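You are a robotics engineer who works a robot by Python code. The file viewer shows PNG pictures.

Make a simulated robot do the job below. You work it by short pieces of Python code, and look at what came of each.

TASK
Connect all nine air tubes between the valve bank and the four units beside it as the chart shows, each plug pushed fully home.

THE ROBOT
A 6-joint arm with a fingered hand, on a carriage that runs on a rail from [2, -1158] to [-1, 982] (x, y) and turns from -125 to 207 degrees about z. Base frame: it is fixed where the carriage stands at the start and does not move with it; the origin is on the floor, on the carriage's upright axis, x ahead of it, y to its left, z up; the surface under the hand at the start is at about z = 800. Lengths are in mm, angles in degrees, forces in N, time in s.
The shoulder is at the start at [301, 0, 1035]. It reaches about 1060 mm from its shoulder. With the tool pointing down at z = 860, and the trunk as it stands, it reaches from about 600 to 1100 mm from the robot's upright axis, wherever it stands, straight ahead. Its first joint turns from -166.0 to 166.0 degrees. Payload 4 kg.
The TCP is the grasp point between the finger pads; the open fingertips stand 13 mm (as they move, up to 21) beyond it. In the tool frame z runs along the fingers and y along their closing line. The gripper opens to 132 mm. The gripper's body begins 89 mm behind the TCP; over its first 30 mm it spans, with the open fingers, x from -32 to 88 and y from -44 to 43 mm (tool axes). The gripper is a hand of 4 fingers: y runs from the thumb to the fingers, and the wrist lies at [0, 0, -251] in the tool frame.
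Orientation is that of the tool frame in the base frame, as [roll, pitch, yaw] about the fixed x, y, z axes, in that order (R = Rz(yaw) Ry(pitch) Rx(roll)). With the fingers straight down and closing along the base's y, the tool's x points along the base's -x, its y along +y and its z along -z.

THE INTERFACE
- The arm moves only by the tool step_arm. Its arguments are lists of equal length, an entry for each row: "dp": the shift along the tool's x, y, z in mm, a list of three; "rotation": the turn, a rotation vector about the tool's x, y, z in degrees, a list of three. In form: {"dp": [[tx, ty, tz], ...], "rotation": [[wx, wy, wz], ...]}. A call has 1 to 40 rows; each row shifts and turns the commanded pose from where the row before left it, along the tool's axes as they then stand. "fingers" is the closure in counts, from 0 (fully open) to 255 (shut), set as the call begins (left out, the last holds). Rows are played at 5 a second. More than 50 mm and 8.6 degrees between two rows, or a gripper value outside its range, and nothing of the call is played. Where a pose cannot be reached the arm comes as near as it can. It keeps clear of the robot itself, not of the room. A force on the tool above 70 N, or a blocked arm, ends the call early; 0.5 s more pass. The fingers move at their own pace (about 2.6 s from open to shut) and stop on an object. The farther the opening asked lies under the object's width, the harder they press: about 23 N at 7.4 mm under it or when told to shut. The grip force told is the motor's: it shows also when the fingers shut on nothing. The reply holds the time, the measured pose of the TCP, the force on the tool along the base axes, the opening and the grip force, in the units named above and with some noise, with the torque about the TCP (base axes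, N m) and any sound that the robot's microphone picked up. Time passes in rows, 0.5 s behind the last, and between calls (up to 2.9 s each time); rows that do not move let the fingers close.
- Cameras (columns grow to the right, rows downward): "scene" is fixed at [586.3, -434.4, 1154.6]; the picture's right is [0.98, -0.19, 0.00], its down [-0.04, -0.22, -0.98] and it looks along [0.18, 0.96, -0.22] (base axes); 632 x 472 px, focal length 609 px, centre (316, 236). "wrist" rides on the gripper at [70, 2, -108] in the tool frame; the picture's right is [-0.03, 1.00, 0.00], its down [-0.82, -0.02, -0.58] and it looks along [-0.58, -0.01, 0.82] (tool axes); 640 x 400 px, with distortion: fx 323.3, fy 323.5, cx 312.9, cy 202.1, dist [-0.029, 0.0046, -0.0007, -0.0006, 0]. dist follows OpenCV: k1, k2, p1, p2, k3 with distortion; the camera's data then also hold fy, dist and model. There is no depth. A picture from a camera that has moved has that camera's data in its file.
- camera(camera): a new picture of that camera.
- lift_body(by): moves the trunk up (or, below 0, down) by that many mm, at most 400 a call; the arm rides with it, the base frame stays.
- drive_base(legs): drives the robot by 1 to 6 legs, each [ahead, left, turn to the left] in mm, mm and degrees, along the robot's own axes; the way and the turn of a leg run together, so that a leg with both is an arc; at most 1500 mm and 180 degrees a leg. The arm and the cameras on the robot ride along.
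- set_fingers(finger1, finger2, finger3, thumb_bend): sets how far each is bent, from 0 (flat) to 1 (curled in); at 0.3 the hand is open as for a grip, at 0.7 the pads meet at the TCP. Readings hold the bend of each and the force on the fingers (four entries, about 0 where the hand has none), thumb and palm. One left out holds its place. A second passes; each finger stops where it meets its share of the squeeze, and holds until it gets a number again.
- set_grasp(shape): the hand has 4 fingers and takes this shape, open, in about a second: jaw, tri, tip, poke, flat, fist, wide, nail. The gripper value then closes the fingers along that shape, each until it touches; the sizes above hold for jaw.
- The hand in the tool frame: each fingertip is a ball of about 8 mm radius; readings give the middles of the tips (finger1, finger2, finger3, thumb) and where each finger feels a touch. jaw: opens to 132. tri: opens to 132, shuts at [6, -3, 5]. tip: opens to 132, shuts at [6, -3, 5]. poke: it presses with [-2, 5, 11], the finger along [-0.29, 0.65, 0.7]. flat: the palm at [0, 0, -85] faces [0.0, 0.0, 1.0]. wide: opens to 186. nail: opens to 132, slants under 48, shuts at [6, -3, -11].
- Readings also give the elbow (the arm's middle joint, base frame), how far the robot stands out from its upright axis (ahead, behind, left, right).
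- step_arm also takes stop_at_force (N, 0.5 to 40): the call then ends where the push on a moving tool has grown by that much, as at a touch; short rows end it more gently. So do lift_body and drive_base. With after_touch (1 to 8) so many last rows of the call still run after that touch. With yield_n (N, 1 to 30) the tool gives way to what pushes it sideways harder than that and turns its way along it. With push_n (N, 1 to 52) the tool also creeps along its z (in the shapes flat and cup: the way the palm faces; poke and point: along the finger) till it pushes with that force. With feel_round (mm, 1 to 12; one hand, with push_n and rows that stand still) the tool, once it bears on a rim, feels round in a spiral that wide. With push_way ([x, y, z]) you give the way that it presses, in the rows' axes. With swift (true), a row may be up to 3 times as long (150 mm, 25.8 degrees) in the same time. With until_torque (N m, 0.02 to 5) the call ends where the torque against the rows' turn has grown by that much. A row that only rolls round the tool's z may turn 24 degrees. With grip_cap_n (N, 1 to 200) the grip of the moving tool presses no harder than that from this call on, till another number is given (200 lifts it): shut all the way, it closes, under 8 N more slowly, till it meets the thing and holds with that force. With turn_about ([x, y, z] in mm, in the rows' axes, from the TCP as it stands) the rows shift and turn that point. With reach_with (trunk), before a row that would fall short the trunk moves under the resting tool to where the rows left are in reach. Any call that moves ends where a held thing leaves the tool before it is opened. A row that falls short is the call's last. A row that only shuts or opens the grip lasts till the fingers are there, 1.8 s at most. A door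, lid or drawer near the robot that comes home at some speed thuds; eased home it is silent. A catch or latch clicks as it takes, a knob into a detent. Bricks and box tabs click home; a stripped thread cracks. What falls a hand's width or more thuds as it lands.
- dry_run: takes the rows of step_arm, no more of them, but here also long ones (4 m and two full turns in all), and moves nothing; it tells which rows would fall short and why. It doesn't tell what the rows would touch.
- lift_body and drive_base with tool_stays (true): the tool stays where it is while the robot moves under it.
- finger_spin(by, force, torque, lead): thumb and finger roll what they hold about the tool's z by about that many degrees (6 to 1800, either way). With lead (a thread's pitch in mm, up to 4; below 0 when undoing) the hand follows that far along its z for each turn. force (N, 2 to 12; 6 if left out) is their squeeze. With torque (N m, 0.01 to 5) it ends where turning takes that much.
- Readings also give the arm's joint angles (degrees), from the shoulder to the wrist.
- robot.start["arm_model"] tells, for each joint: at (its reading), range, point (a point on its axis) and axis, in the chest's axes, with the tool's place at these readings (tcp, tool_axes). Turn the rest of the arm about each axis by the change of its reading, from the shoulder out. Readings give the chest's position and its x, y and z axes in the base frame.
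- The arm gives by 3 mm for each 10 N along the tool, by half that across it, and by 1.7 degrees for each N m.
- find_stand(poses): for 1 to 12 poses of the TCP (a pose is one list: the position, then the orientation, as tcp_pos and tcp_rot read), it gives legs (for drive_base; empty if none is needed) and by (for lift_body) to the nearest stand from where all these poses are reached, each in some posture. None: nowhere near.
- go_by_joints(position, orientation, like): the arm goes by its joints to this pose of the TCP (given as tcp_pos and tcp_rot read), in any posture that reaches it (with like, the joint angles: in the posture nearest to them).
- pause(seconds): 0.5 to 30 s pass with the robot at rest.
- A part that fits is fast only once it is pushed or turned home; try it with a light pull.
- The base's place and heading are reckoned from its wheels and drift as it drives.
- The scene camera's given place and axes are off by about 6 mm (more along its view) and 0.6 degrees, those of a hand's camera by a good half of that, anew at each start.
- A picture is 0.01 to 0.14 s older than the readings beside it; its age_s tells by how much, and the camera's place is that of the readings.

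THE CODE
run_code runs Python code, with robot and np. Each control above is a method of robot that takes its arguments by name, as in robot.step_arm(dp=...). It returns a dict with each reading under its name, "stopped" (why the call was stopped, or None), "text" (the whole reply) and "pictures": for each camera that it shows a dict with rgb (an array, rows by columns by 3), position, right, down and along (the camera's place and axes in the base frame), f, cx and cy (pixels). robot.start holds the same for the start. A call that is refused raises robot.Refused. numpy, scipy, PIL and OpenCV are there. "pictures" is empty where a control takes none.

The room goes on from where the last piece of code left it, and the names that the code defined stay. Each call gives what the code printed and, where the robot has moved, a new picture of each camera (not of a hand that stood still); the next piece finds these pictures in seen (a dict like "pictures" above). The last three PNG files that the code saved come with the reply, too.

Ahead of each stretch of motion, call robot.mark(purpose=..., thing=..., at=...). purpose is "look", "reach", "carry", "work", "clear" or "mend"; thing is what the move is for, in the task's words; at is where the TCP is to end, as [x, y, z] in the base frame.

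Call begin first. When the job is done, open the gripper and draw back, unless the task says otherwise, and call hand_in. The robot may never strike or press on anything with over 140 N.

Request:
begin()

```text
The code runs in /workdir/runs/start0.
time: 0.0
tcp_pos: [593.5, 133.6, 1064.8]
tcp_rot: [179.9, 0.0, 180.0]
force: [0.1, -0.1, 0.2]
moment: [0.0, 0.01, -0.01]
gripper_width: 131.9
gripper_force: 0.0
shape: jaw
bend: [0.3, 0.3, 0.3, 0.3]
finger forces: [0.0, 0.0, 0.0, 0.0, 0.0, 0.1]
fingertips: [[17.3, 73.9, 5.1], [-18.1, 74.2, 4.8], [-17.4, -73.4, 4.6], [18.3, -73.9, 5.3]]
joint angles: [-24.5, -9.2, 0.0, 127.5, 0.0, 61.7, -65.5]
elbow: [274.1, -12.2, 1458.0]
trunk travel left (down, up): [-350.0, 278.0]
robot x, y, heading: [-1.8, -0.0, -0.0]
stands out: [651.0, 300.0, 1212.0, 1389.0]
chest position: [301.8, -0.7, 1035.7]
chest axes: [[1.0, 0.0, 0.0], [0.0, 1.0, 0.0], [0.0, 0.0, 1.0]]
at 0 s; pictures: scene, wrist
```

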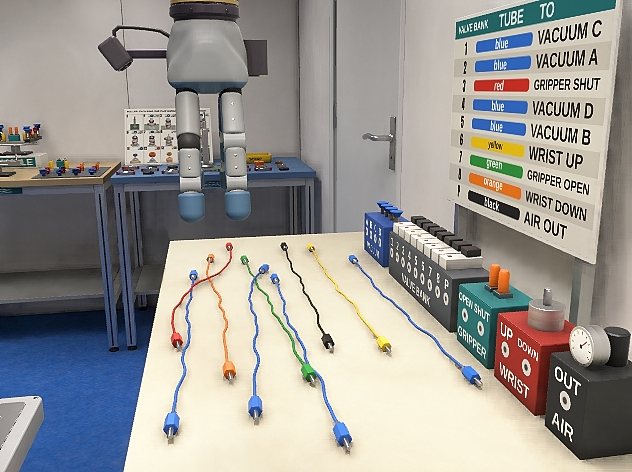

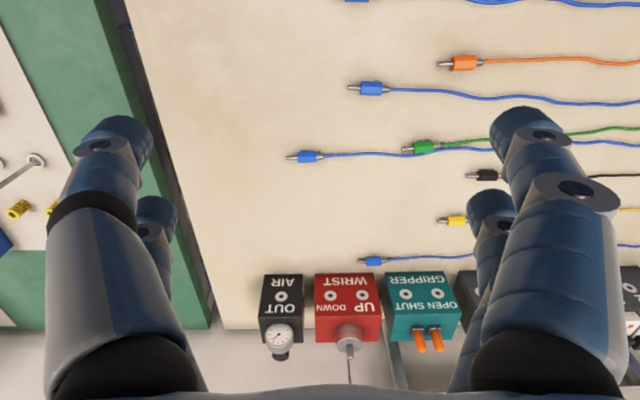

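```python
import numpy as np, cv2, json
from PIL import Image
s=robot.start
for k,v in s.items():
    if k not in('pictures',): print(k,':',v)
for n,p in s['pictures'].items():
    print(n,{k:(v if k!='rgb' else v.shape) for k,v in p.items()})
im=Image.fromarray(s['pictures']['scene']['rgb']); im.resize((1896,1416),Image.LANCZOS).save('scene3.png')
im=Image.fromarray(s['pictures']['wrist']['rgb']); im.resize((1920,1200),Image.LANCZOS).save('wrist3.png')
```

```text
stopped : None
text : time: 0.0
tcp_pos: [593.5, 133.6, 1064.8]
tcp_rot: [179.9, 0.0, 180.0]
force: [0.1, -0.1, 0.2]
moment: [0.0, 0.01, -0.01]
gripper_width: 131.9
gripper_force: 0.0
shape: jaw
bend: [0.3, 0.3, 0.3, 0.3]
finger forces: [0.0, 0.0, 0.0, 0.0, 0.0, 0.1]
fingertips: [[17.3, 73.9, 5.1], [-18.1, 74.2, 4.8], [-17.4, -73.4, 4.6], [18.3, -73.9, 5.3]]
joint angles: [-24.5, -9.2, 0.0, 127.5, 0.0, 61.7, -65.5]
elbow: [274.1, -12.2, 1458.0]
trunk travel left (down, up): [-350.0, 278.0]
robot x, y, heading: [-1.8, -0.0, -0.0]
stands out: [651.0, 300.0, 1212.0, 1389.0]
chest position: [301.8, -0.7, 1035.7]
chest axes: [[1.0, 0.0, 0.0], [0.0, 1.0, 0.0], [0.0, 0.0, 1.0]]
time : 0.0
tcp_pos : [593.5, 133.6, 1064.8]
tcp_rot : [179.9, 0.0, 180.0]
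force : [0.1, -0.1, 0.2]
moment : [0.0, 0.01, -0.01]
gripper_width : 131.9
gripper_force : 0.0
shape : jaw
bend : [0.3, 0.3, 0.3, 0.3]
finger forces : [0.0, 0.0, 0.0, 0.0, 0.0, 0.1]
fingertips : [[17.3, 73.9, 5.1], [-18.1, 74.2, 4.8], [-17.4, -73.4, 4.6], [18.3, -73.9, 5.3]]
joint angles : [-24.5, -9.2, 0.0, 127.5, 0.0, 61.7, -65.5]
elbow : [274.1, -12.2, 1458.0]
trunk travel left (down, up) : [-350.0, 278.0]
robot x, y, heading : [-1.8, -0.0, -0.0]
stands out : [651.0, 300.0, 1212.0, 1389.0]
chest position : [301.8, -0.7, 1035.7]
chest axes : [[1.0, 0.0, 0.0], [0.0, 1.0, 0.0], [0.0, 0.0, 1.0]]
arm_model : {'at': [-24.5, -9.24, 0.0, 127.55, -0.01, 61.69, -65.5], 'range': [[-164.0, 164.0], [-84.0, 118.0], [0.0, 0.0], [2.0, 147.0], [-164.0, 164.0], [-115.0, 115.0], [-172.0, 172.0]], 'point': [[0.0, 0.0, -162.5], [0.0, 0.0, 0.0], [-18.6, -8.5, 125.6], [-26.0, -11.8, 424.9], [87.7, 40.0, 403.1], [292.5, 133.3, 281.9], [292.5, 133.3, 211.9]], 'axis': [[0.0, 0.0, -1.0], [-0.4148, 0.9099, 0.0], [0.0, 0.0, 0.0], [-0.4148, 0.9099, 0.0], [0.8011, 0.3651, -0.4743], [-0.4148, 0.9099, -0.0001], [-0.0001, -0.0001, -1.0]], 'slides': [False, False, False, False, False, False, False], 'tcp': [292.5, 133.3, 30.5], 'tool_axes': [[-1.0, -0.0001, 0.0001], [-0.0001, 1.0, -0.0001], [-0.0001, -0.0001, -1.0]]}
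scene {'position': array([ 586.3, -434.4, 1154.6]), 'right': array([ 0.9822, -0.1878,  0.    ]), 'down': array([-0.0416, -0.2177, -0.9751]), 'along': array([ 0.1832,  0.9578, -0.2217]), 'f': 609.1, 'cx': 316.0, 'cy': 236.0, 'age_s': 0.098, 'rgb': (472, 632, 3)}
wrist {'position': array([ 523. ,  135.3, 1173.3]), 'right': array([ 2.470e-02,  9.997e-01, -5.000e-04]), 'down': array([ 0.8159, -0.0198,  0.5777]), 'along': array([ 0.5775, -0.0147, -0.8162]), 'f': 323.3, 'cx': 312.9, 'cy': 202.1, 'fy': 323.5, 'dist': array([-0.029 ,  0.0046, -0.0007, -0.0006,  0.    ]), 'model': 'radial', 'age_s': 0.074, 'rgb': (400, 640, 3)}
at 0 s; pictures: scene3.png, wrist3.png
```

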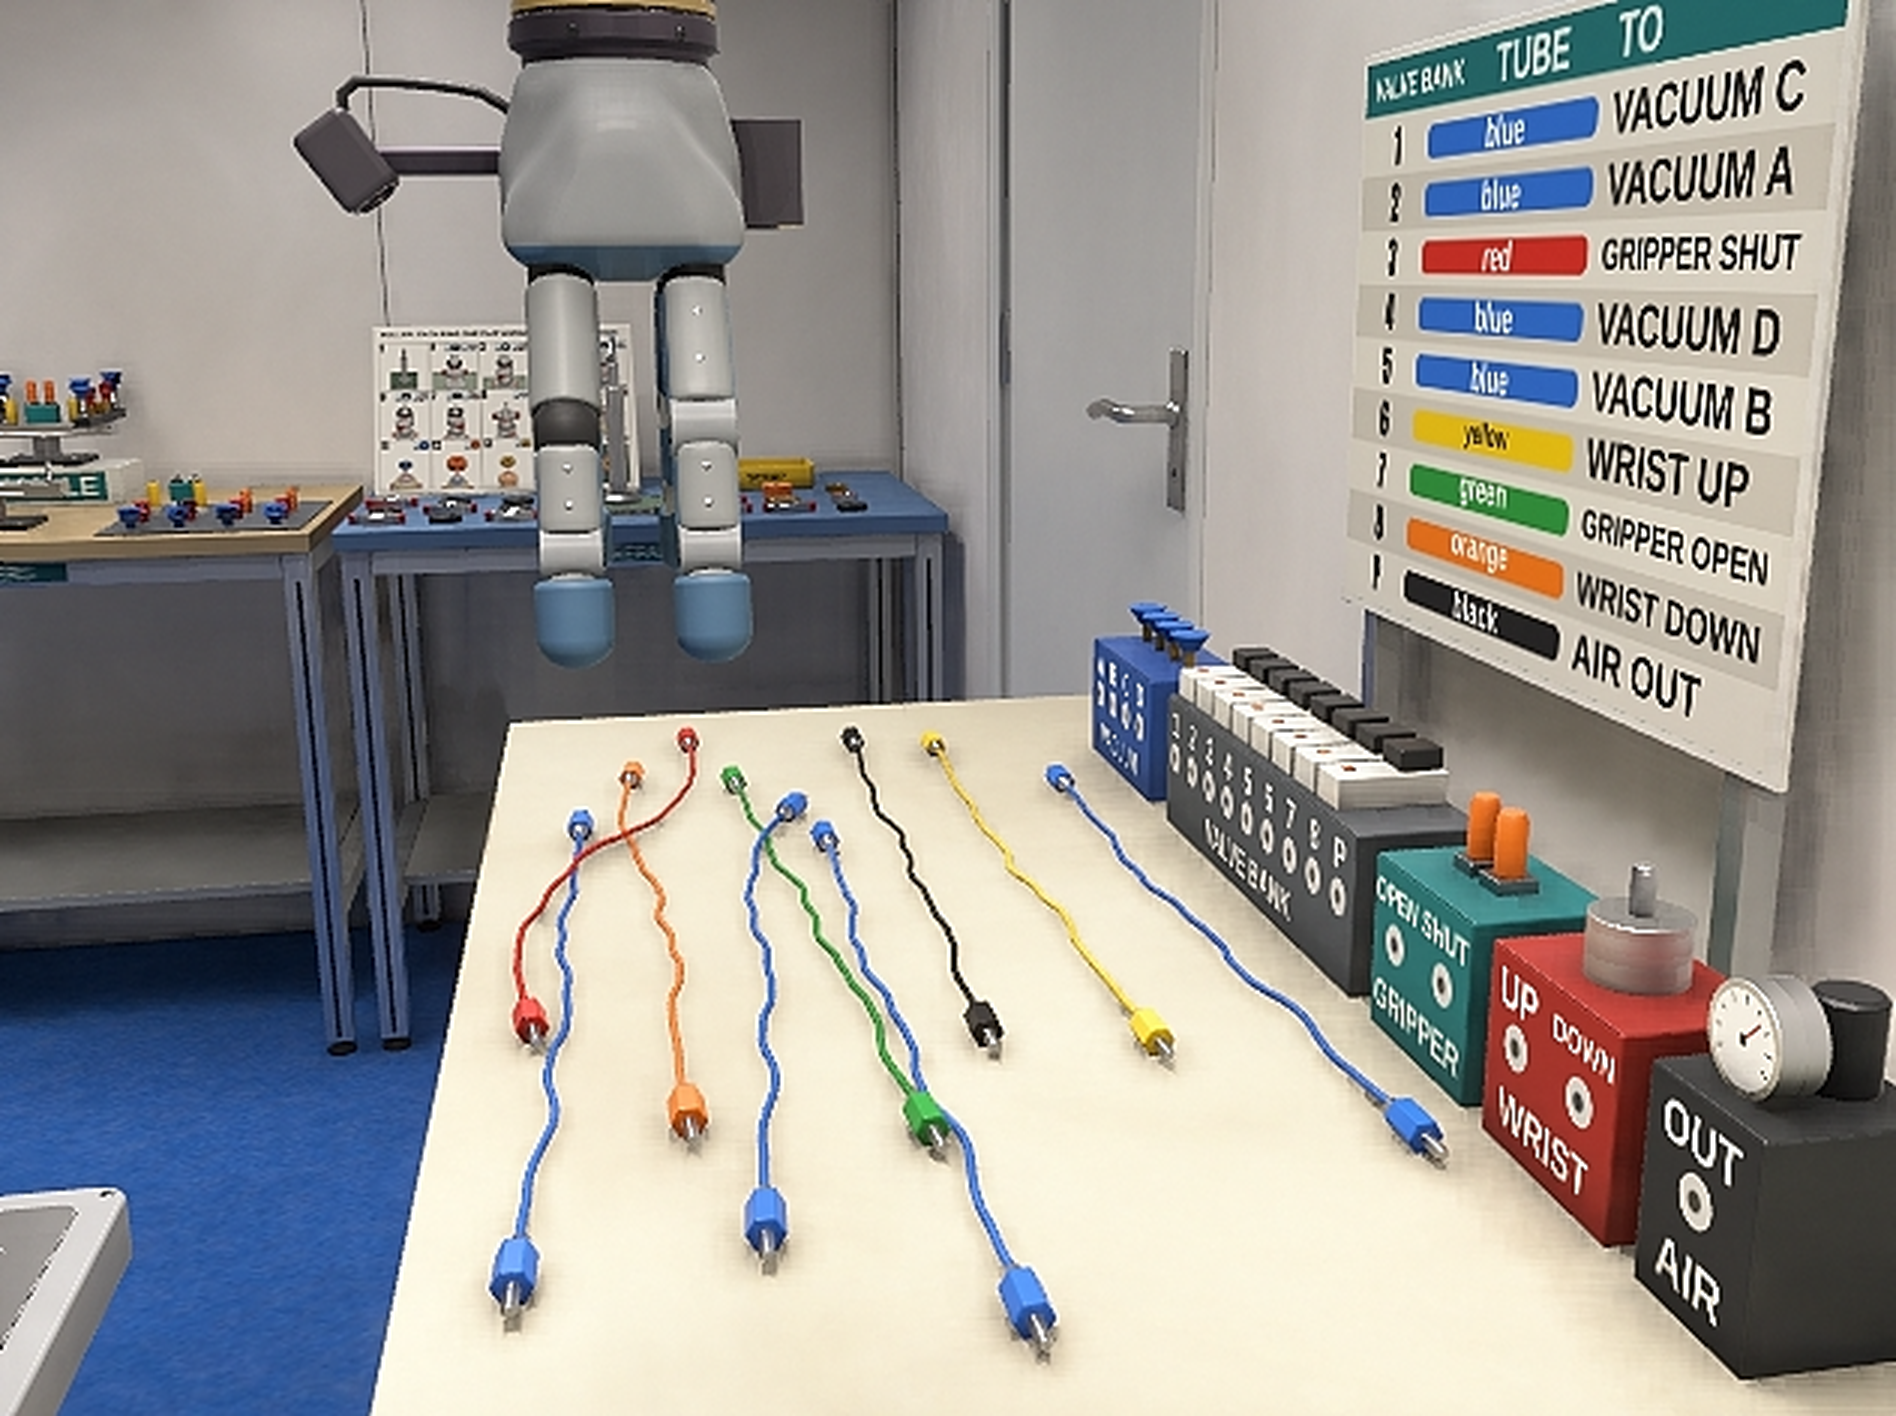

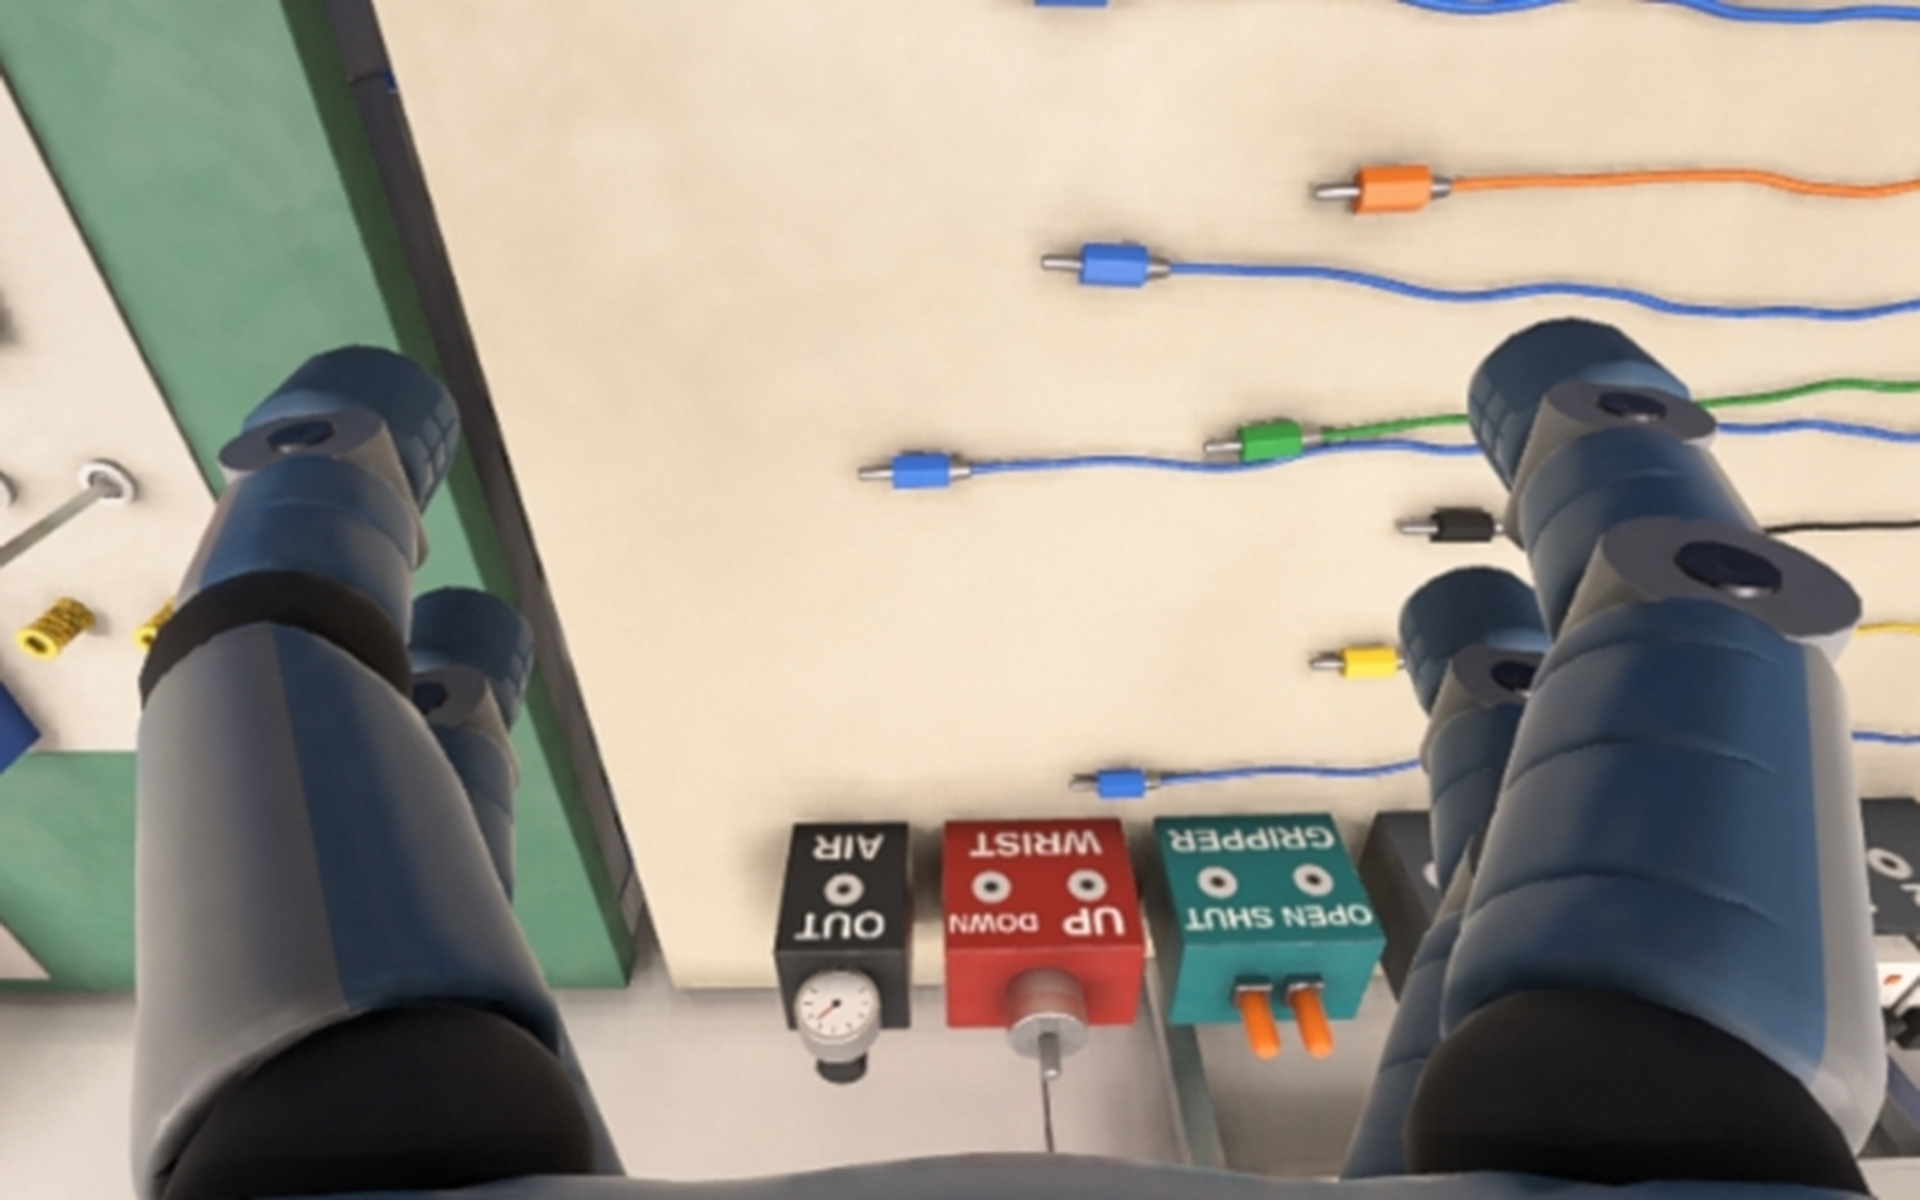

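```python
import time
from scipy.spatial.transform import Rotation as Rot
np.set_printoptions(precision=2,suppress=True,linewidth=160)
def grab(cam,n=1):
    acc=None
    for i in range(n):
        r=robot.camera(camera=cam); p=r['pictures'][cam]
        acc=p['rgb'].astype(np.float32) if acc is None else acc+p['rgb']
    p=dict(p); p['rgb']=np.clip(acc/n,0,255).astype(np.uint8); p['reading']={k:v for k,v in r.items() if k not in('pictures','text')}
    return p
t=time.time()
S0=grab('scene',8); W0=grab('wrist',8)
print(time.time()-t, S0['reading'])
def crop(p,box,sc,name,grid=None):
    im=p['rgb'] if isinstance(p,dict) else p
    x0,y0,x1,y1=box
    c=Image.fromarray(im[y0:y1,x0:x1]).resize((int((x1-x0)*sc),int((y1-y0)*sc)),Image.BICUBIC)
    c=np.array(c)
    if grid:
        for x in range((x0//grid+1)*grid,x1,grid):
            X=int((x-x0+.5)*sc); cv2.line(c,(X,0),(X,10),(255,0,255),1); cv2.putText(c,str(x),(X-12,22),0,.4,(255,0,255),1)
        for y in range((y0//grid+1)*grid,y1,grid):
            Y=int((y-y0+.5)*sc); cv2.line(c,(0,Y),(10,Y),(255,0,255),1); cv2.putText(c,str(y),(12,Y+4),0,.4,(255,0,255),1)
    if name: Image.fromarray(c).save(name)
    return c
crop(S0,(350,190,632,472),6,'a.png',20)
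crop(S0,(140,230,400,472),6,'b.png',20)
crop(S0,(440,0,632,270),5,'c.png')
```

```text
5.271857023239136 {'stopped': None, 'taken': ''}
at 0 s; pictures: a.png, b.png, c.png
```

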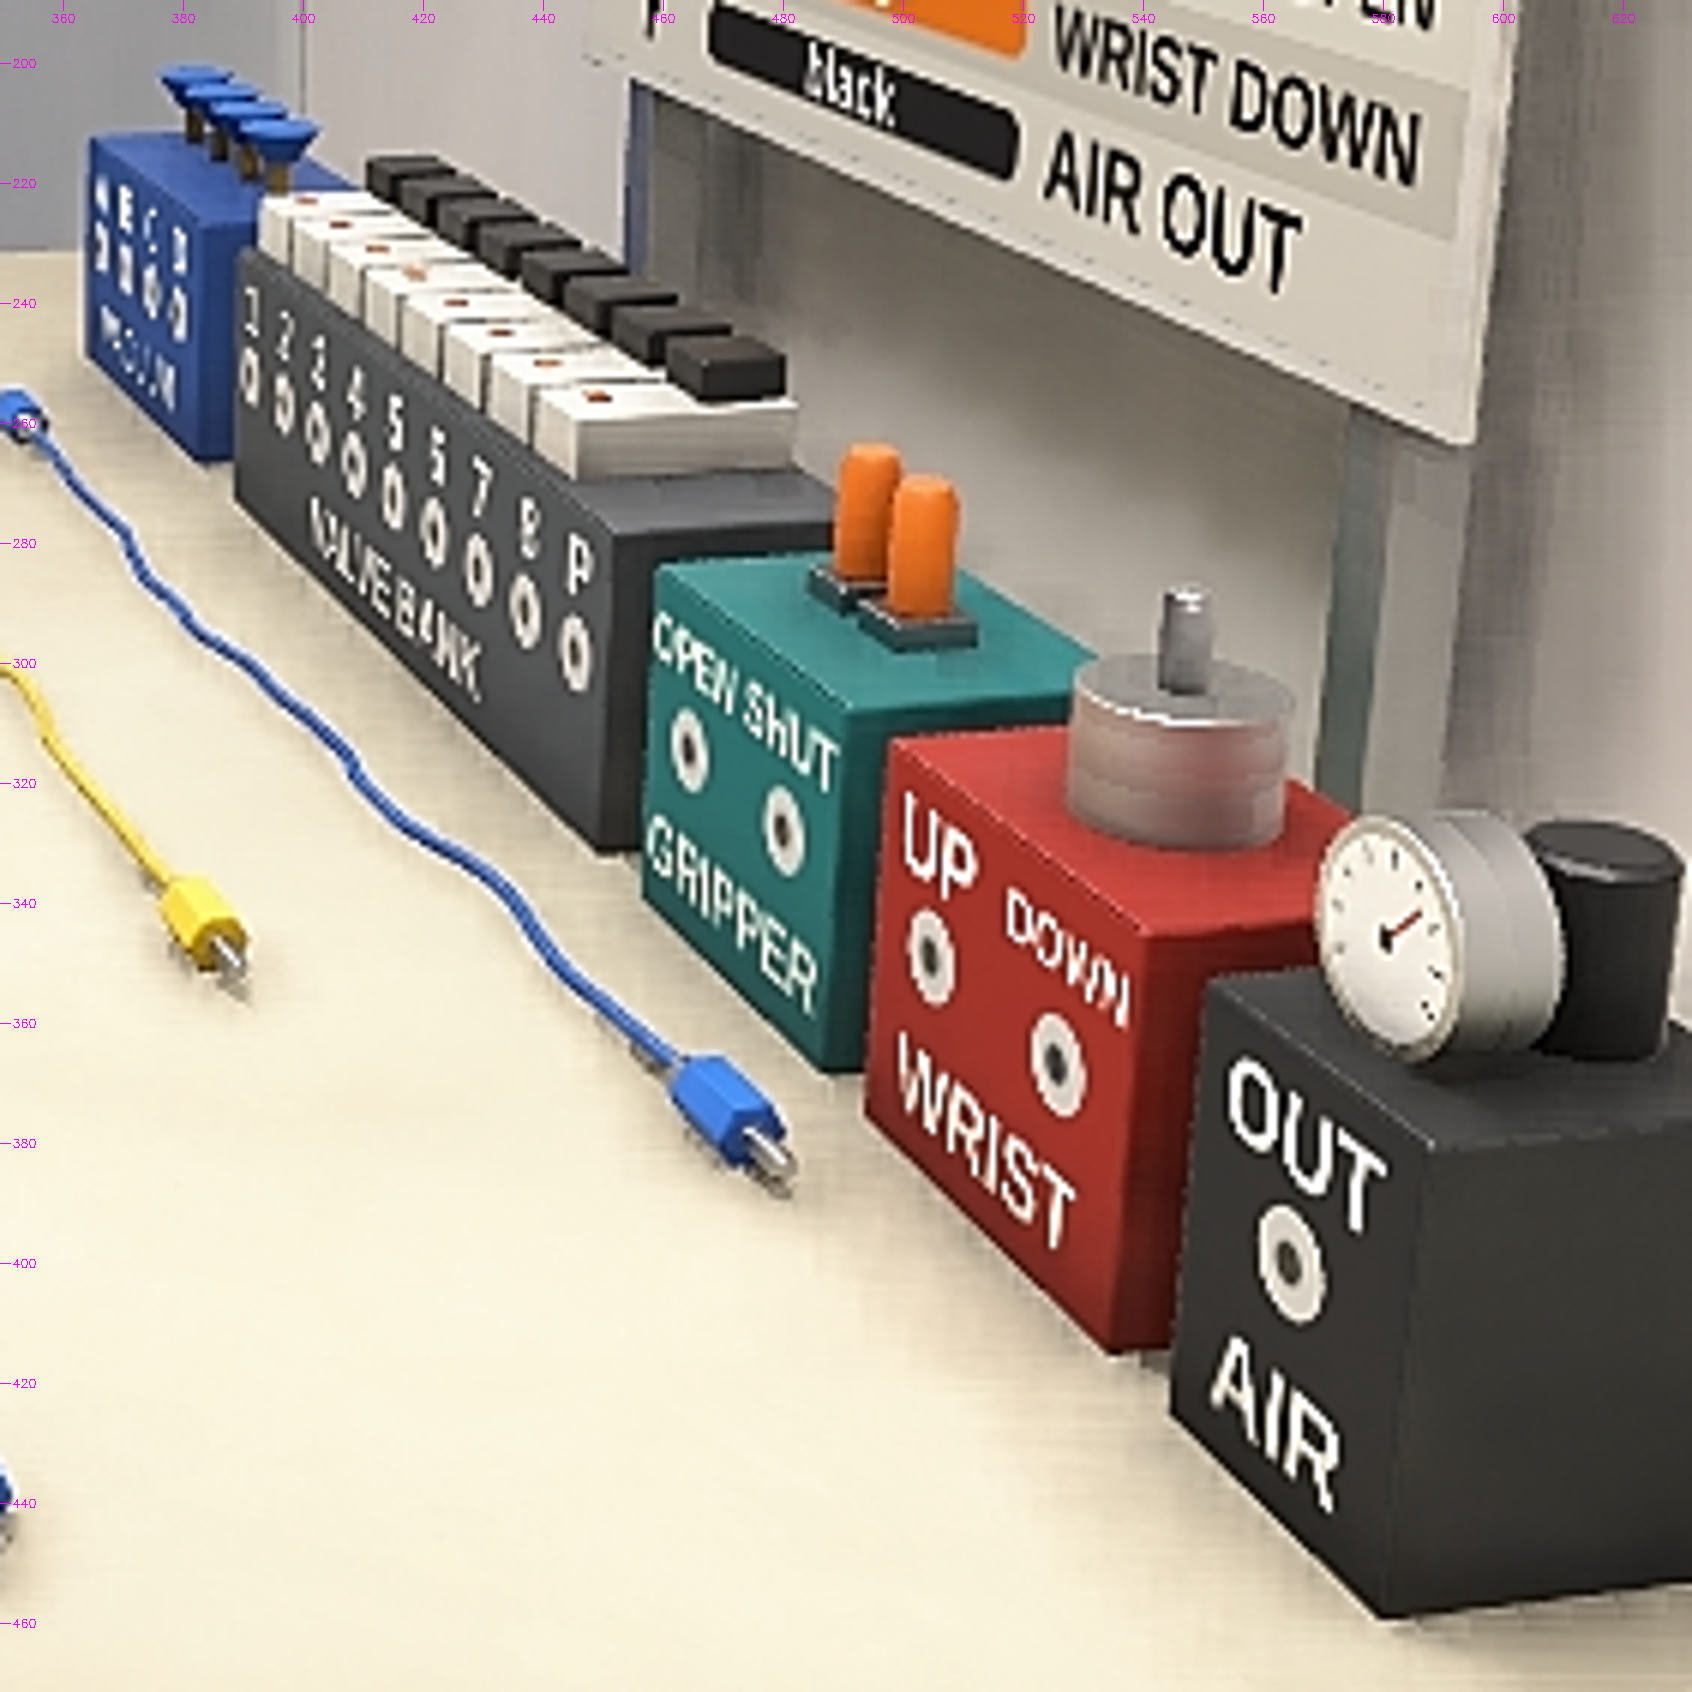

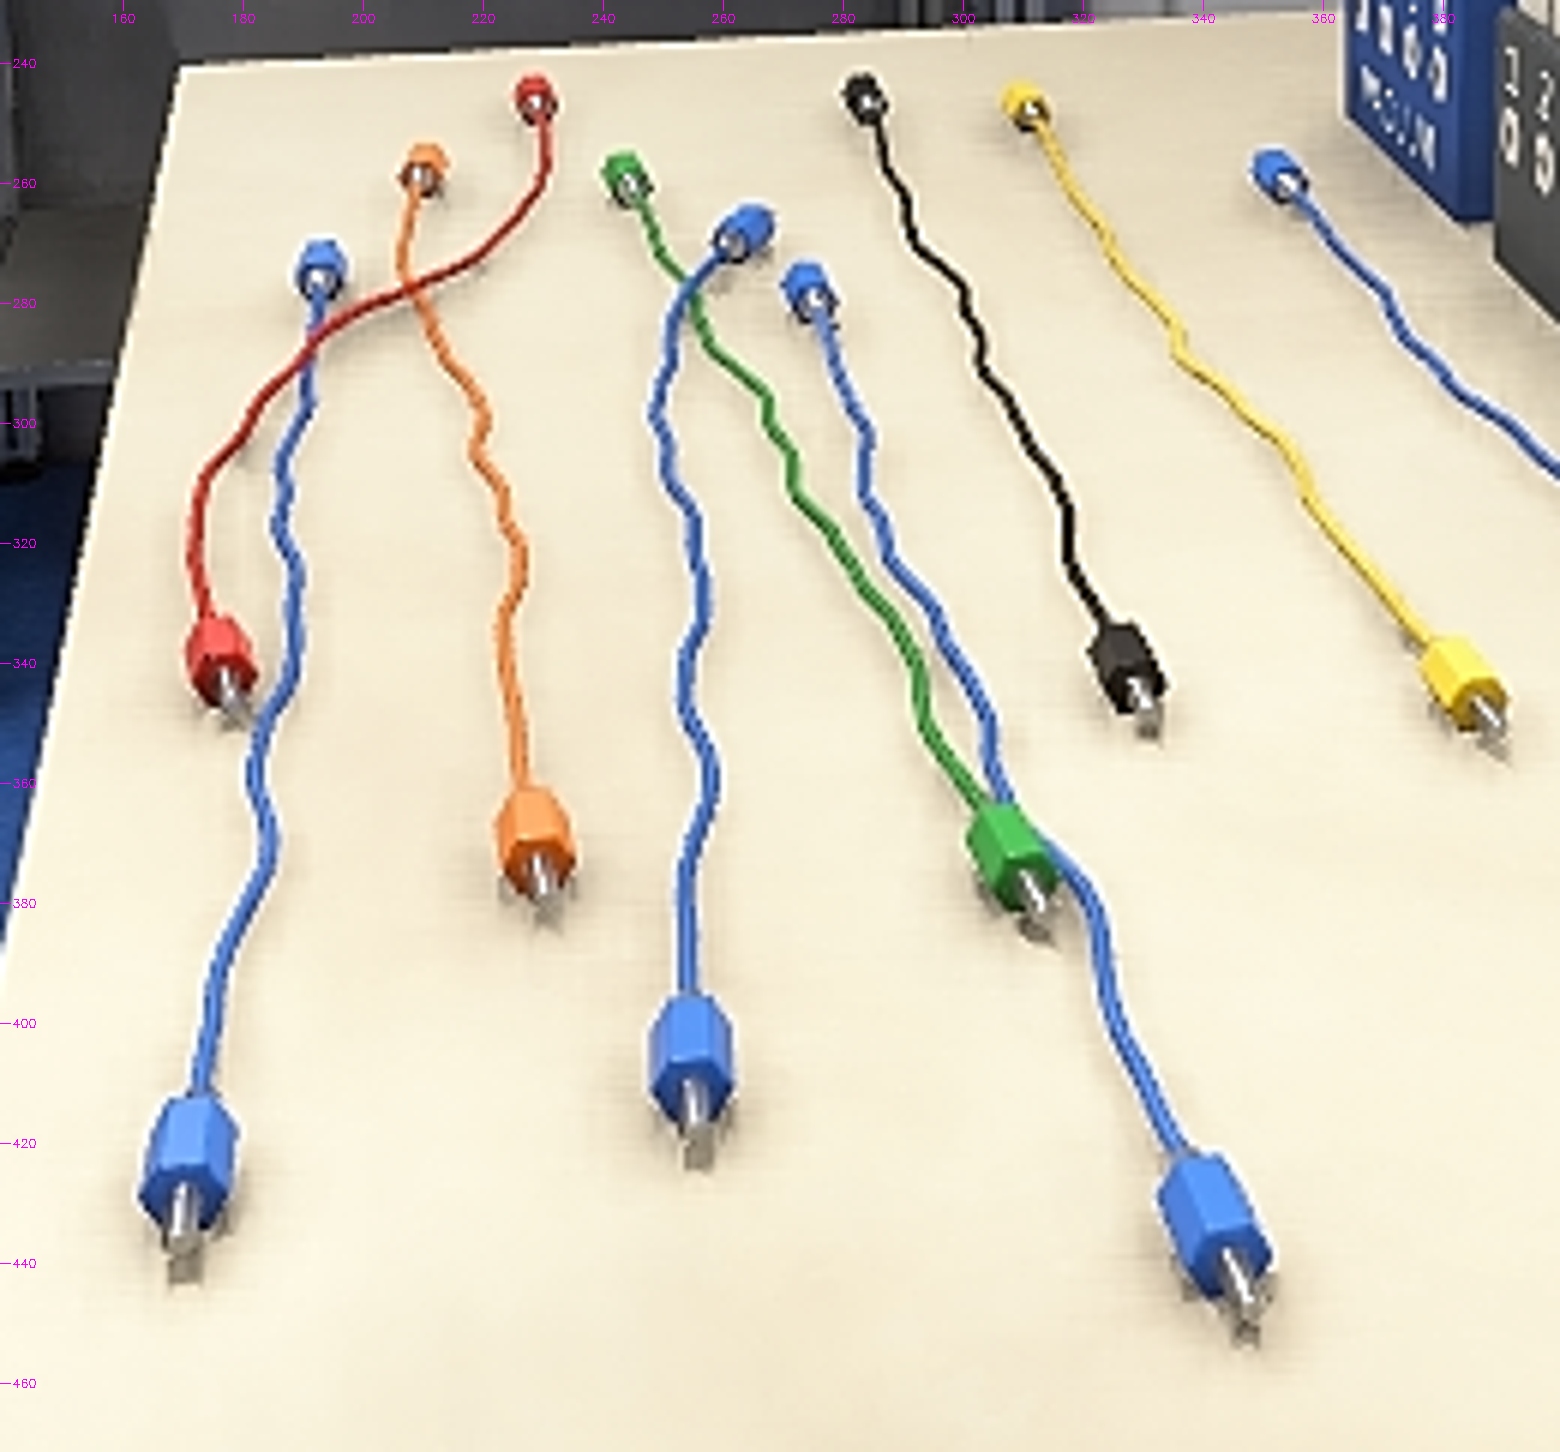

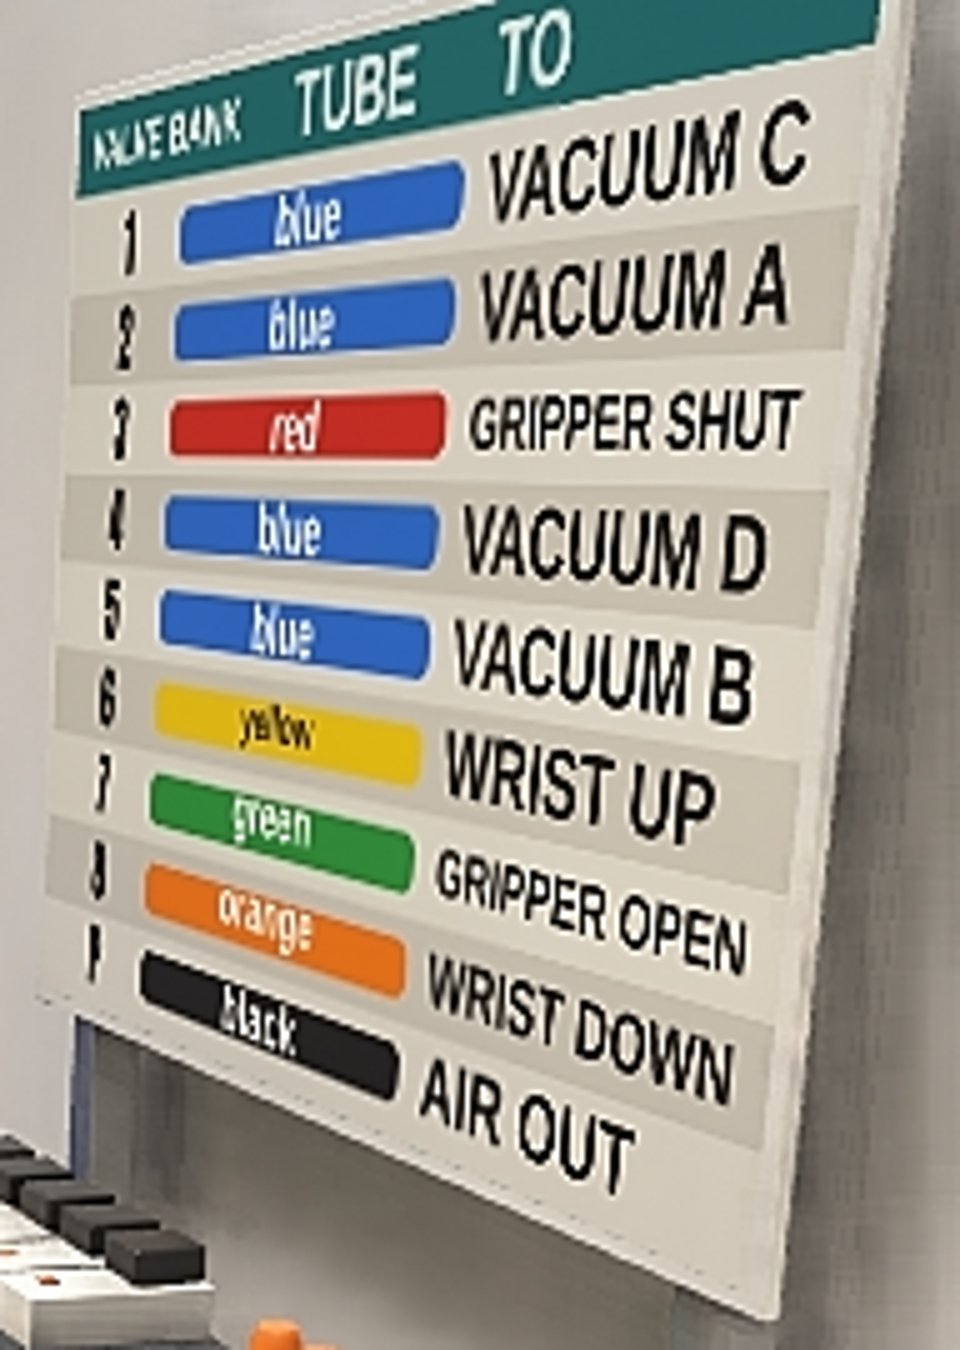

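```python
def ray(p,uv):
    u,v=uv
    fy=p.get('fy',p['f'])
    if 'dist' in p:
        K=np.array([[p['f'],0,p['cx']],[0,fy,p['cy']],[0,0,1]])
        x,y=cv2.undistortPoints(np.array([[[u,v]]],float),K,np.array(p['dist'],float))[0,0]
    else: x,y=(u-p['cx'])/p['f'],(v-p['cy'])/fy
    d=x*np.array(p['right'])+y*np.array(p['down'])+np.array(p['along'])
    return np.array(p['position'],float),d/np.linalg.norm(d)
def onplane(p,uv,val,ax=2):
    o,d=ray(p,uv); return o+d*(val-o[ax])/d[ax]
def proj(p,X):
    X=np.atleast_2d(X)-np.array(p['position'])
    z=X@np.array(p['along']); x=X@np.array(p['right'])/z; y=X@np.array(p['down'])/z
    if 'dist' in p:
        k1,k2,p1,p2,k3=p['dist']; r2=x*x+y*y; g=1+k1*r2+k2*r2*r2+k3*r2**3
        x,y=x*g+2*p1*x*y+p2*(r2+2*x*x),y*g+p1*(r2+2*y*y)+2*p2*x*y
    return np.squeeze(np.stack([x*p['f']+p['cx'],y*p.get('fy',p['f'])+p['cy']],1))
def tri(obs):
    A=np.zeros((3,3));b=np.zeros(3);rs=[ray(p,uv) for p,uv in obs]
    for o,d in rs:
        M=np.eye(3)-np.outer(d,d);A+=M;b+=M@o
    X=np.linalg.solve(A,b)
    return X,[round(float(np.linalg.norm(np.cross(X-o,d))),1) for o,d in rs]
def sa(x,y): return (350+x/6-.5,190+y/6-.5)
def sb(x,y): return (140+x/6-.5,230+y/6-.5)
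def w3(x,y): return (x/3-.5,y/3-.5)
pairs={'OUT':(sa(1291,1263),w3(843,888)),'DOWN':(sa(1056,1064),w3(991,887)),'UP':(sa(931,957),w3(1087,885)),'SHUT':(sa(783,829),w3(1217,882)),'OPEN':(sa(689,750),w3(1313,880)),
'or':(sb(534,835),w3(1393,189)),'b2':(sb(692,1050),w3(1114,265)),'b3':(sb(1213,1220),w3(921,471)),'gr':(sb(1013,853),w3(1271,440)),'ye':(sb(1463,682),w3(1369,662)),'b4':(sa(725,1110),w3(1122,784)),
'air bl':(sa(1382,1618),w3(793,824)),'red bl':(sa(1110,1354),w3(945,822)),'air tl':(sa(1433,1150),w3(777,953))}
for k,(a,b) in pairs.items(): print(k,*tri([(S0,a),(W0,b)]))
```

```text
OUT [936.94  74.35 850.18] [6.2, 6.2]
DOWN [937.   151.63 851.11] [6.3, 6.3]
UP [937.27 201.61 851.27] [6.7, 6.7]
SHUT [936.8  269.04 852.31] [7.5, 7.5]
OPEN [937.05 319.08 852.44] [7.7, 7.7]
or [606.56 291.95 816.66] [5.6, 5.6]
b2 [631.45 196.53 814.47] [5.4, 5.4]
b3 [715.25 122.8  811.79] [5.5, 5.5]
gr [704.67 266.71 813.86] [6.7, 6.7]
ye [824.36 335.52 812.8 ] [7.5, 7.5]
b4 [904.62 223.01 811.07] [6.6, 6.6]
air bl [937.8   42.43 803.84] [5.6, 5.6]
red bl [938.41 127.83 804.1 ] [6.0, 6.0]
air tl [939.92  44.16 885.89] [5.2, 5.2]
at 0 s; pictures: none, as the robot has not moved
```

```python
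from scipy.optimize import least_squares
def adj(p,d):
    q=dict(p); R=Rot.from_rotvec(np.radians(d[3:6])).as_matrix()
    q['position']=np.array(p['position'])+d[:3]
    for k in('right','down','along'): q[k]=R@np.array(p[k])
    return q
keys=list(pairs)
X0=np.array([tri([(S0,pairs[k][0]),(W0,pairs[k][1])])[0] for k in keys])
def res(v):
    S=adj(S0,v[:6]);W=adj(W0,v[6:12]);X=v[15:].reshape(-1,3);r=[]
    for k,x in zip(keys,X):
        r+=list((proj(S,x)-pairs[k][0])/.5)+list((proj(W,x)-pairs[k][1])/.5)
    r+=list(v[:3]/6)+list(v[3:6]/.6)+list(v[6:9]/3)+list(v[9:12]/.35)
    for i in range(5): r+=[(X[i,2]-v[12])/.2]
    for i in range(5,11): r+=[(X[i,2]-v[13])/.7]
    for i in (11,12): r+=[(X[i,2]-v[14])/.7]
    return np.array(r)
o=least_squares(res,np.r_[np.zeros(12),850,812,803,X0.ravel()])
print(o.x[:15],o.cost)
for k,x in zip(keys,o.x[15:].reshape(-1,3)): print(k,x)
S0c=adj(S0,o.x[:6]); zp=o.x[13]; zs=o.x[12]
tubes={'b1':[(188,1160),(322,265)],'red':[(221,660),(535,96)],'or':[(534,835),(424,168)],'b2':[(692,1050),(745,230)],'gr':[(1013,853),(626,178)],'b3':[(1213,1220),(808,290)],'bk':[(1127,668),(863,97)],'ye':[(1463,682),(1025,104)]}
for k,(a,b) in tubes.items():
    A=onplane(S0c,sb(*a),zp);B=onplane(S0c,sb(*b),zp);print(k,A,B,np.linalg.norm(A-B))
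print('b4',onplane(S0c,sa(725,1110),zp),onplane(S0c,sb(1278,173),zp))
for k,uv in {'P':(575,654),'8':(525,611),'7':(479,570),'6':(433,531),'5':(393,497),'4':(354,465),'3':(318,434),'2':(285,405),'1':(250,377),'D':(179,312),'C':(152,290),'B':(126,269),'A':(102,249)}.items():
    print(k,onplane(S0c,sa(*uv),zs),onplane(S0c,sa(*uv),o.x[15],0))
print('table',[onplane(S0c,uv,o.x[14]) for uv in [(170,241),(124,471),(363,232)]])
```

```text
[ -2.32  -0.19  -1.12  -0.72   0.2    0.33   0.58   0.05   0.28   0.09  -0.02  -0.03 845.21 803.42 797.82] 2.8491967693567464
OUT [935.42  74.17 845.18]
DOWN [935.43 151.88 845.21]
UP [935.55 201.97 845.2 ]
SHUT [935.45 270.19 845.23]
OPEN [935.51 320.37 845.22]
or [604.58 297.46 803.33]
b2 [629.82 198.38 803.54]
b3 [714.17 122.79 803.5 ]
gr [703.77 269.76 803.29]
ye [823.84 338.55 803.35]
b4 [903.7  224.   803.53]
air bl [936.92  42.22 797.91]
red bl [937.24 127.89 797.72]
air tl [938.03  44.13 881.12]
b1 [537.37 176.1  803.42] [555.27 729.12 803.42] 553.3053787939848
red [534.86 405.64 803.42] [633.36 938.61 803.42] 541.9936685266922
or [604.46 296.88 803.42] [589.79 842.14 803.42] 545.4580651306429
b2 [629.91 198.79 803.42] [694.57 743.44 803.42] 548.4847069709622
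gr [704.11 269.48 803.42] [659.71 815.54 803.42] 547.866530458624
b3 [714.26 123.01 803.42] [707.58 672.89 803.42] 549.9252958558355
bk [747.46 360.86 803.42] [756.94 913.63 803.42] 552.8462861035136
ye [823.8  338.16 803.42] [816.13 891.56 803.42] 553.4595521093371
b4 [903.56 224.03 803.42] [887.43 779.13 803.42]
P [935.35 389.25 845.21] [935.42 389.41 845.15]
8 [935.46 423.43 845.21] [935.42 423.33 845.24]
7 [936.02 458.27 845.21] [935.42 456.76 845.73]
6 [935.97 493.87 845.21] [935.42 492.43 845.69]
5 [935.95 526.97 845.21] [935.42 525.52 845.67]
4 [935.54 560.12 845.21] [935.42 559.78 845.31]
3 [935.65 594.08 845.21] [935.42 593.41 845.41]
2 [935.97 627.71 845.21] [935.42 626.05 845.69]
1 [935.3  662.26 845.21] [935.42 662.63 845.1 ]
D [937.08 749.97 845.21] [935.42 744.4  846.66]
C [936.7  782.75 845.21] [935.42 778.32 846.33]
B [936.25 815.6  845.21] [935.42 812.67 845.93]
A [936.07 848.34 845.21] [935.42 845.98 845.77]
table [array([ 497.03, 1030.84,  797.82]), array([496.43, 105.21, 797.82]), array([ 978.44, 1036.3 ,  797.82])]
at 0 s; pictures: none, as the robot has not moved
```

```python
AM=robot.start['arm_model']
def fk(q,chest):
    p=np.array(AM['tcp'],float);R=np.array(AM['tool_axes'],float).T
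    for i in range(6,-1,-1):
        if i==2: continue
        a=np.array(AM['axis'][i]);a=a/np.linalg.norm(a);c=np.array(AM['point'][i])
        Q=Rot.from_rotvec(a*np.radians(q[i]-AM['at'][i])).as_matrix()
        p=c+Q@(p-c);R=Q@R
    return p+chest,R
RD=np.diag([-1.,1,-1])
def Rz(a): return Rot.from_euler('z',a,degrees=True).as_matrix()
def Ry(a): return Rot.from_euler('y',a,degrees=True).as_matrix()
def Rx(a): return Rot.from_euler('x',a,degrees=True).as_matrix()
def ik(p,R,chest,psi):
    az=np.degrees(np.arctan2(p[1]-chest[1],p[0]-chest[0]))
    q0=np.array([-az,30,0,90,0,60,-90-psi+az])
    def r(q):
        P,Q=fk(q,chest);return np.r_[P-p,200*Rot.from_matrix(Q@R.T).as_rotvec(),q[2]]
    o=least_squares(r,q0);return o.x,round(o.cost,2)
for ch in ([301,480,1035],):
  ch=np.array(ch,float)
  for n,p,psi in [('OUT',[900,74,855],0),('OUT hi',[860,74,930],0),('A',[900,846,855],0),('4',[900,560,855],0),('b4far',[887,761,815],92),('redfar',[633,920,815],88),('b3far',[708,655,815],90),('b1far',[555,711,815],88),('rednear',[535,424,815],-90),('b1near',[537,194,815],-90),('b4near',[904,242,815],-90)]:
    print(n,*ik(np.array(p,float),Rz(psi)@RD,ch,psi))
print(onplane(S0c,(594,263),1020,0),onplane(S0c,(447,199),1020,0),onplane(S0c,sa(1350,810),1020,0))
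print('post',tri([(S0c,sa(1360,600)),(adj(W0,o.x[6:12]),w3(1185,1120))]))
print('gauge',tri([(S0c,sa(1386,938)),(adj(W0,o.x[6:12]),w3(836,1003))]))
print('wristtop',tri([(S0c,sa(1187,595)),(adj(W0,o.x[6:12]),w3(1051,1072))]))
print('griptop',tri([(S0c,sa(924,484)),(adj(W0,o.x[6:12]),w3(1265,1048))]))
print('valve top',onplane(S0c,sa(612,535),936,0),onplane(S0c,sa(578,418),412,1),'vac top',onplane(S0c,sa(205,226),936,0),onplane(S0c,sa(240,130),757,1))
```

```text
OUT [  34.14   55.28    0.     62.08   -0.01   62.63 -124.13] 0.0
OUT hi [  36.     45.89    0.     68.68   -0.01   65.41 -125.99] 0.0
A [-31.42  51.96   0.    68.88  -0.01  59.15 -58.57] 0.0
4 [ -7.6   39.92  -0.    93.28  -0.01  46.8  -82.39] 0.0
b4far [ -25.61   48.27    0.     83.57   -0.01   48.15 -156.38] 0.0
redfar [ -52.96   38.22    0.    104.95   -0.01   36.82 -125.04] 0.0
b3far [ -23.26   29.09   -0.    124.72   -0.01   26.19 -156.73] 0.0
b1far [ -42.28   21.76   -0.    141.12   -0.01   17.11 -135.71] 0.0
rednear [ 13.45  15.25   0.   157.    -0.01   7.74 -13.45] 0.0
b1near [ 50.47  23.69   0.   136.73  -0.01  19.58 -50.47] 0.0
b4near [ 21.54  48.08   0.    83.97  -0.01  47.94 -21.54] 0.0
[1020.    168.48  959.13] [1020.    603.43  957.65] [1020.    192.38  874.48]
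post (array([1064.46,  257.76,  899.24]), [4.6, 4.6])
gauge (array([947.26,  74.6 , 903.49]), [0.0, 0.0])
wristtop (array([969.42, 177.1 , 928.11]), [0.4, 0.4])
griptop (array([968.53, 281.13, 919.32]), [0.8, 0.8])
valve top [936.   371.92 881.97] [942.58 412.   900.33] vac top [936.   718.36 882.83] [959.48 757.   907.28]
at 0 s; pictures: none, as the robot has not moved
```

```python
LOG=[]
def keep(r):
    global last
    last=r; return r
def show(r,full=False):
    print('t',r['time'],'pos',r['tcp_pos'],'rot',r['tcp_rot'],'F',r['force'],'w',r['gripper_width'],'gf',r['gripper_force'],'stop',r['stopped'])
    extra=[l for l in r['text'].split('\n') if not l.startswith(('time','tcp_','force:','moment','gripper_','shape','bend','finger forces','fingertips','joint','elbow','trunk','robot x','stands','chest'))]
    if extra: print('   ',extra)
    if full: print('   bend',r['bend'],'ff',r['finger forces'],'tips',r['fingertips'],'q',r['joint angles'],'M',r['moment'])
robot.mark(purpose='reach',thing='blue tube nearest the units',at=[593,614,1065])
r=keep(robot.drive_base(legs=[[0,480,0]]))
print(r['text'])
```

```text
time: 2.9
tcp_pos: [593.1, 613.1, 1064.8]
tcp_rot: [-180.0, 0.0, -179.8]
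force: [-0.4, -1.0, 0.5]
moment: [-0.03, 0.01, -0.02]
gripper_width: 131.9
gripper_force: 0.0
shape: jaw
bend: [0.3, 0.3, 0.3, 0.3]
finger forces: [0.0, 0.0, 0.1, 0.0, 0.0, 0.1]
fingertips: [[17.3, 73.9, 5.1], [-18.1, 74.2, 4.8], [-17.4, -73.4, 4.6], [18.3, -73.9, 5.3]]
joint angles: [-24.5, -9.2, 0.0, 127.5, 0.0, 61.7, -65.5]
elbow: [275.1, 465.4, 1462.3]
trunk travel left (down, up): [-350.0, 278.0]
robot x, y, heading: [-1.6, 477.0, 0.1]
stands out: [651.0, 300.0, 736.0, 1865.0]
chest position: [299.7, 478.3, 1035.4]
chest axes: [[1.0, 0.0038, 0.0], [-0.0038, 1.0, 0.0], [0.0, 0.0, 1.0]]
at 3 s; pictures: scene, wrist
```

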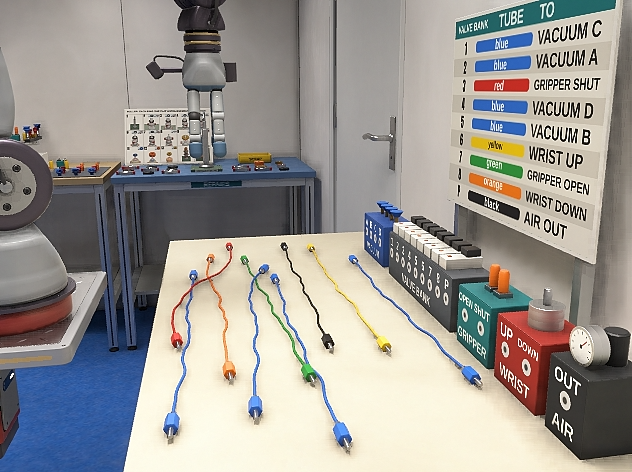

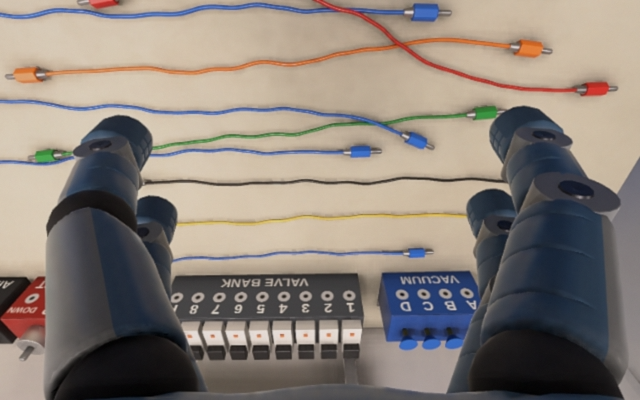

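```python
W1=grab('wrist',6); W1['tcp']=(last['tcp_pos'],last['tcp_rot']); W0['tcp']=(s['tcp_pos'],s['tcp_rot'])
print({k:v for k,v in W1.items() if k!='rgb'})
crop(W1,(160,230,490,360),6,'a.png',20)
crop(W1,(320,0,640,180),6,'b.png',20)
crop(W1,(0,0,320,330),5,'c.png',20)
```

```text
{'position': array([ 521.8,  612. , 1172.9]), 'right': array([0.02, 1.  , 0.  ]), 'down': array([ 0.82, -0.02,  0.58]), 'along': array([ 0.58, -0.01, -0.82]), 'f': 323.3, 'cx': 312.9, 'cy': 202.1, 'fy': 323.5, 'dist': array([-0.03,  0.  , -0.  , -0.  ,  0.  ]), 'model': 'radial', 'age_s': 0.08, 'reading': {'stopped': None, 'taken': ''}, 'tcp': ([593.1, 613.1, 1064.8], [-180.0, 0.0, -179.8])}
at 3 s; pictures: a.png, b.png, c.png
```

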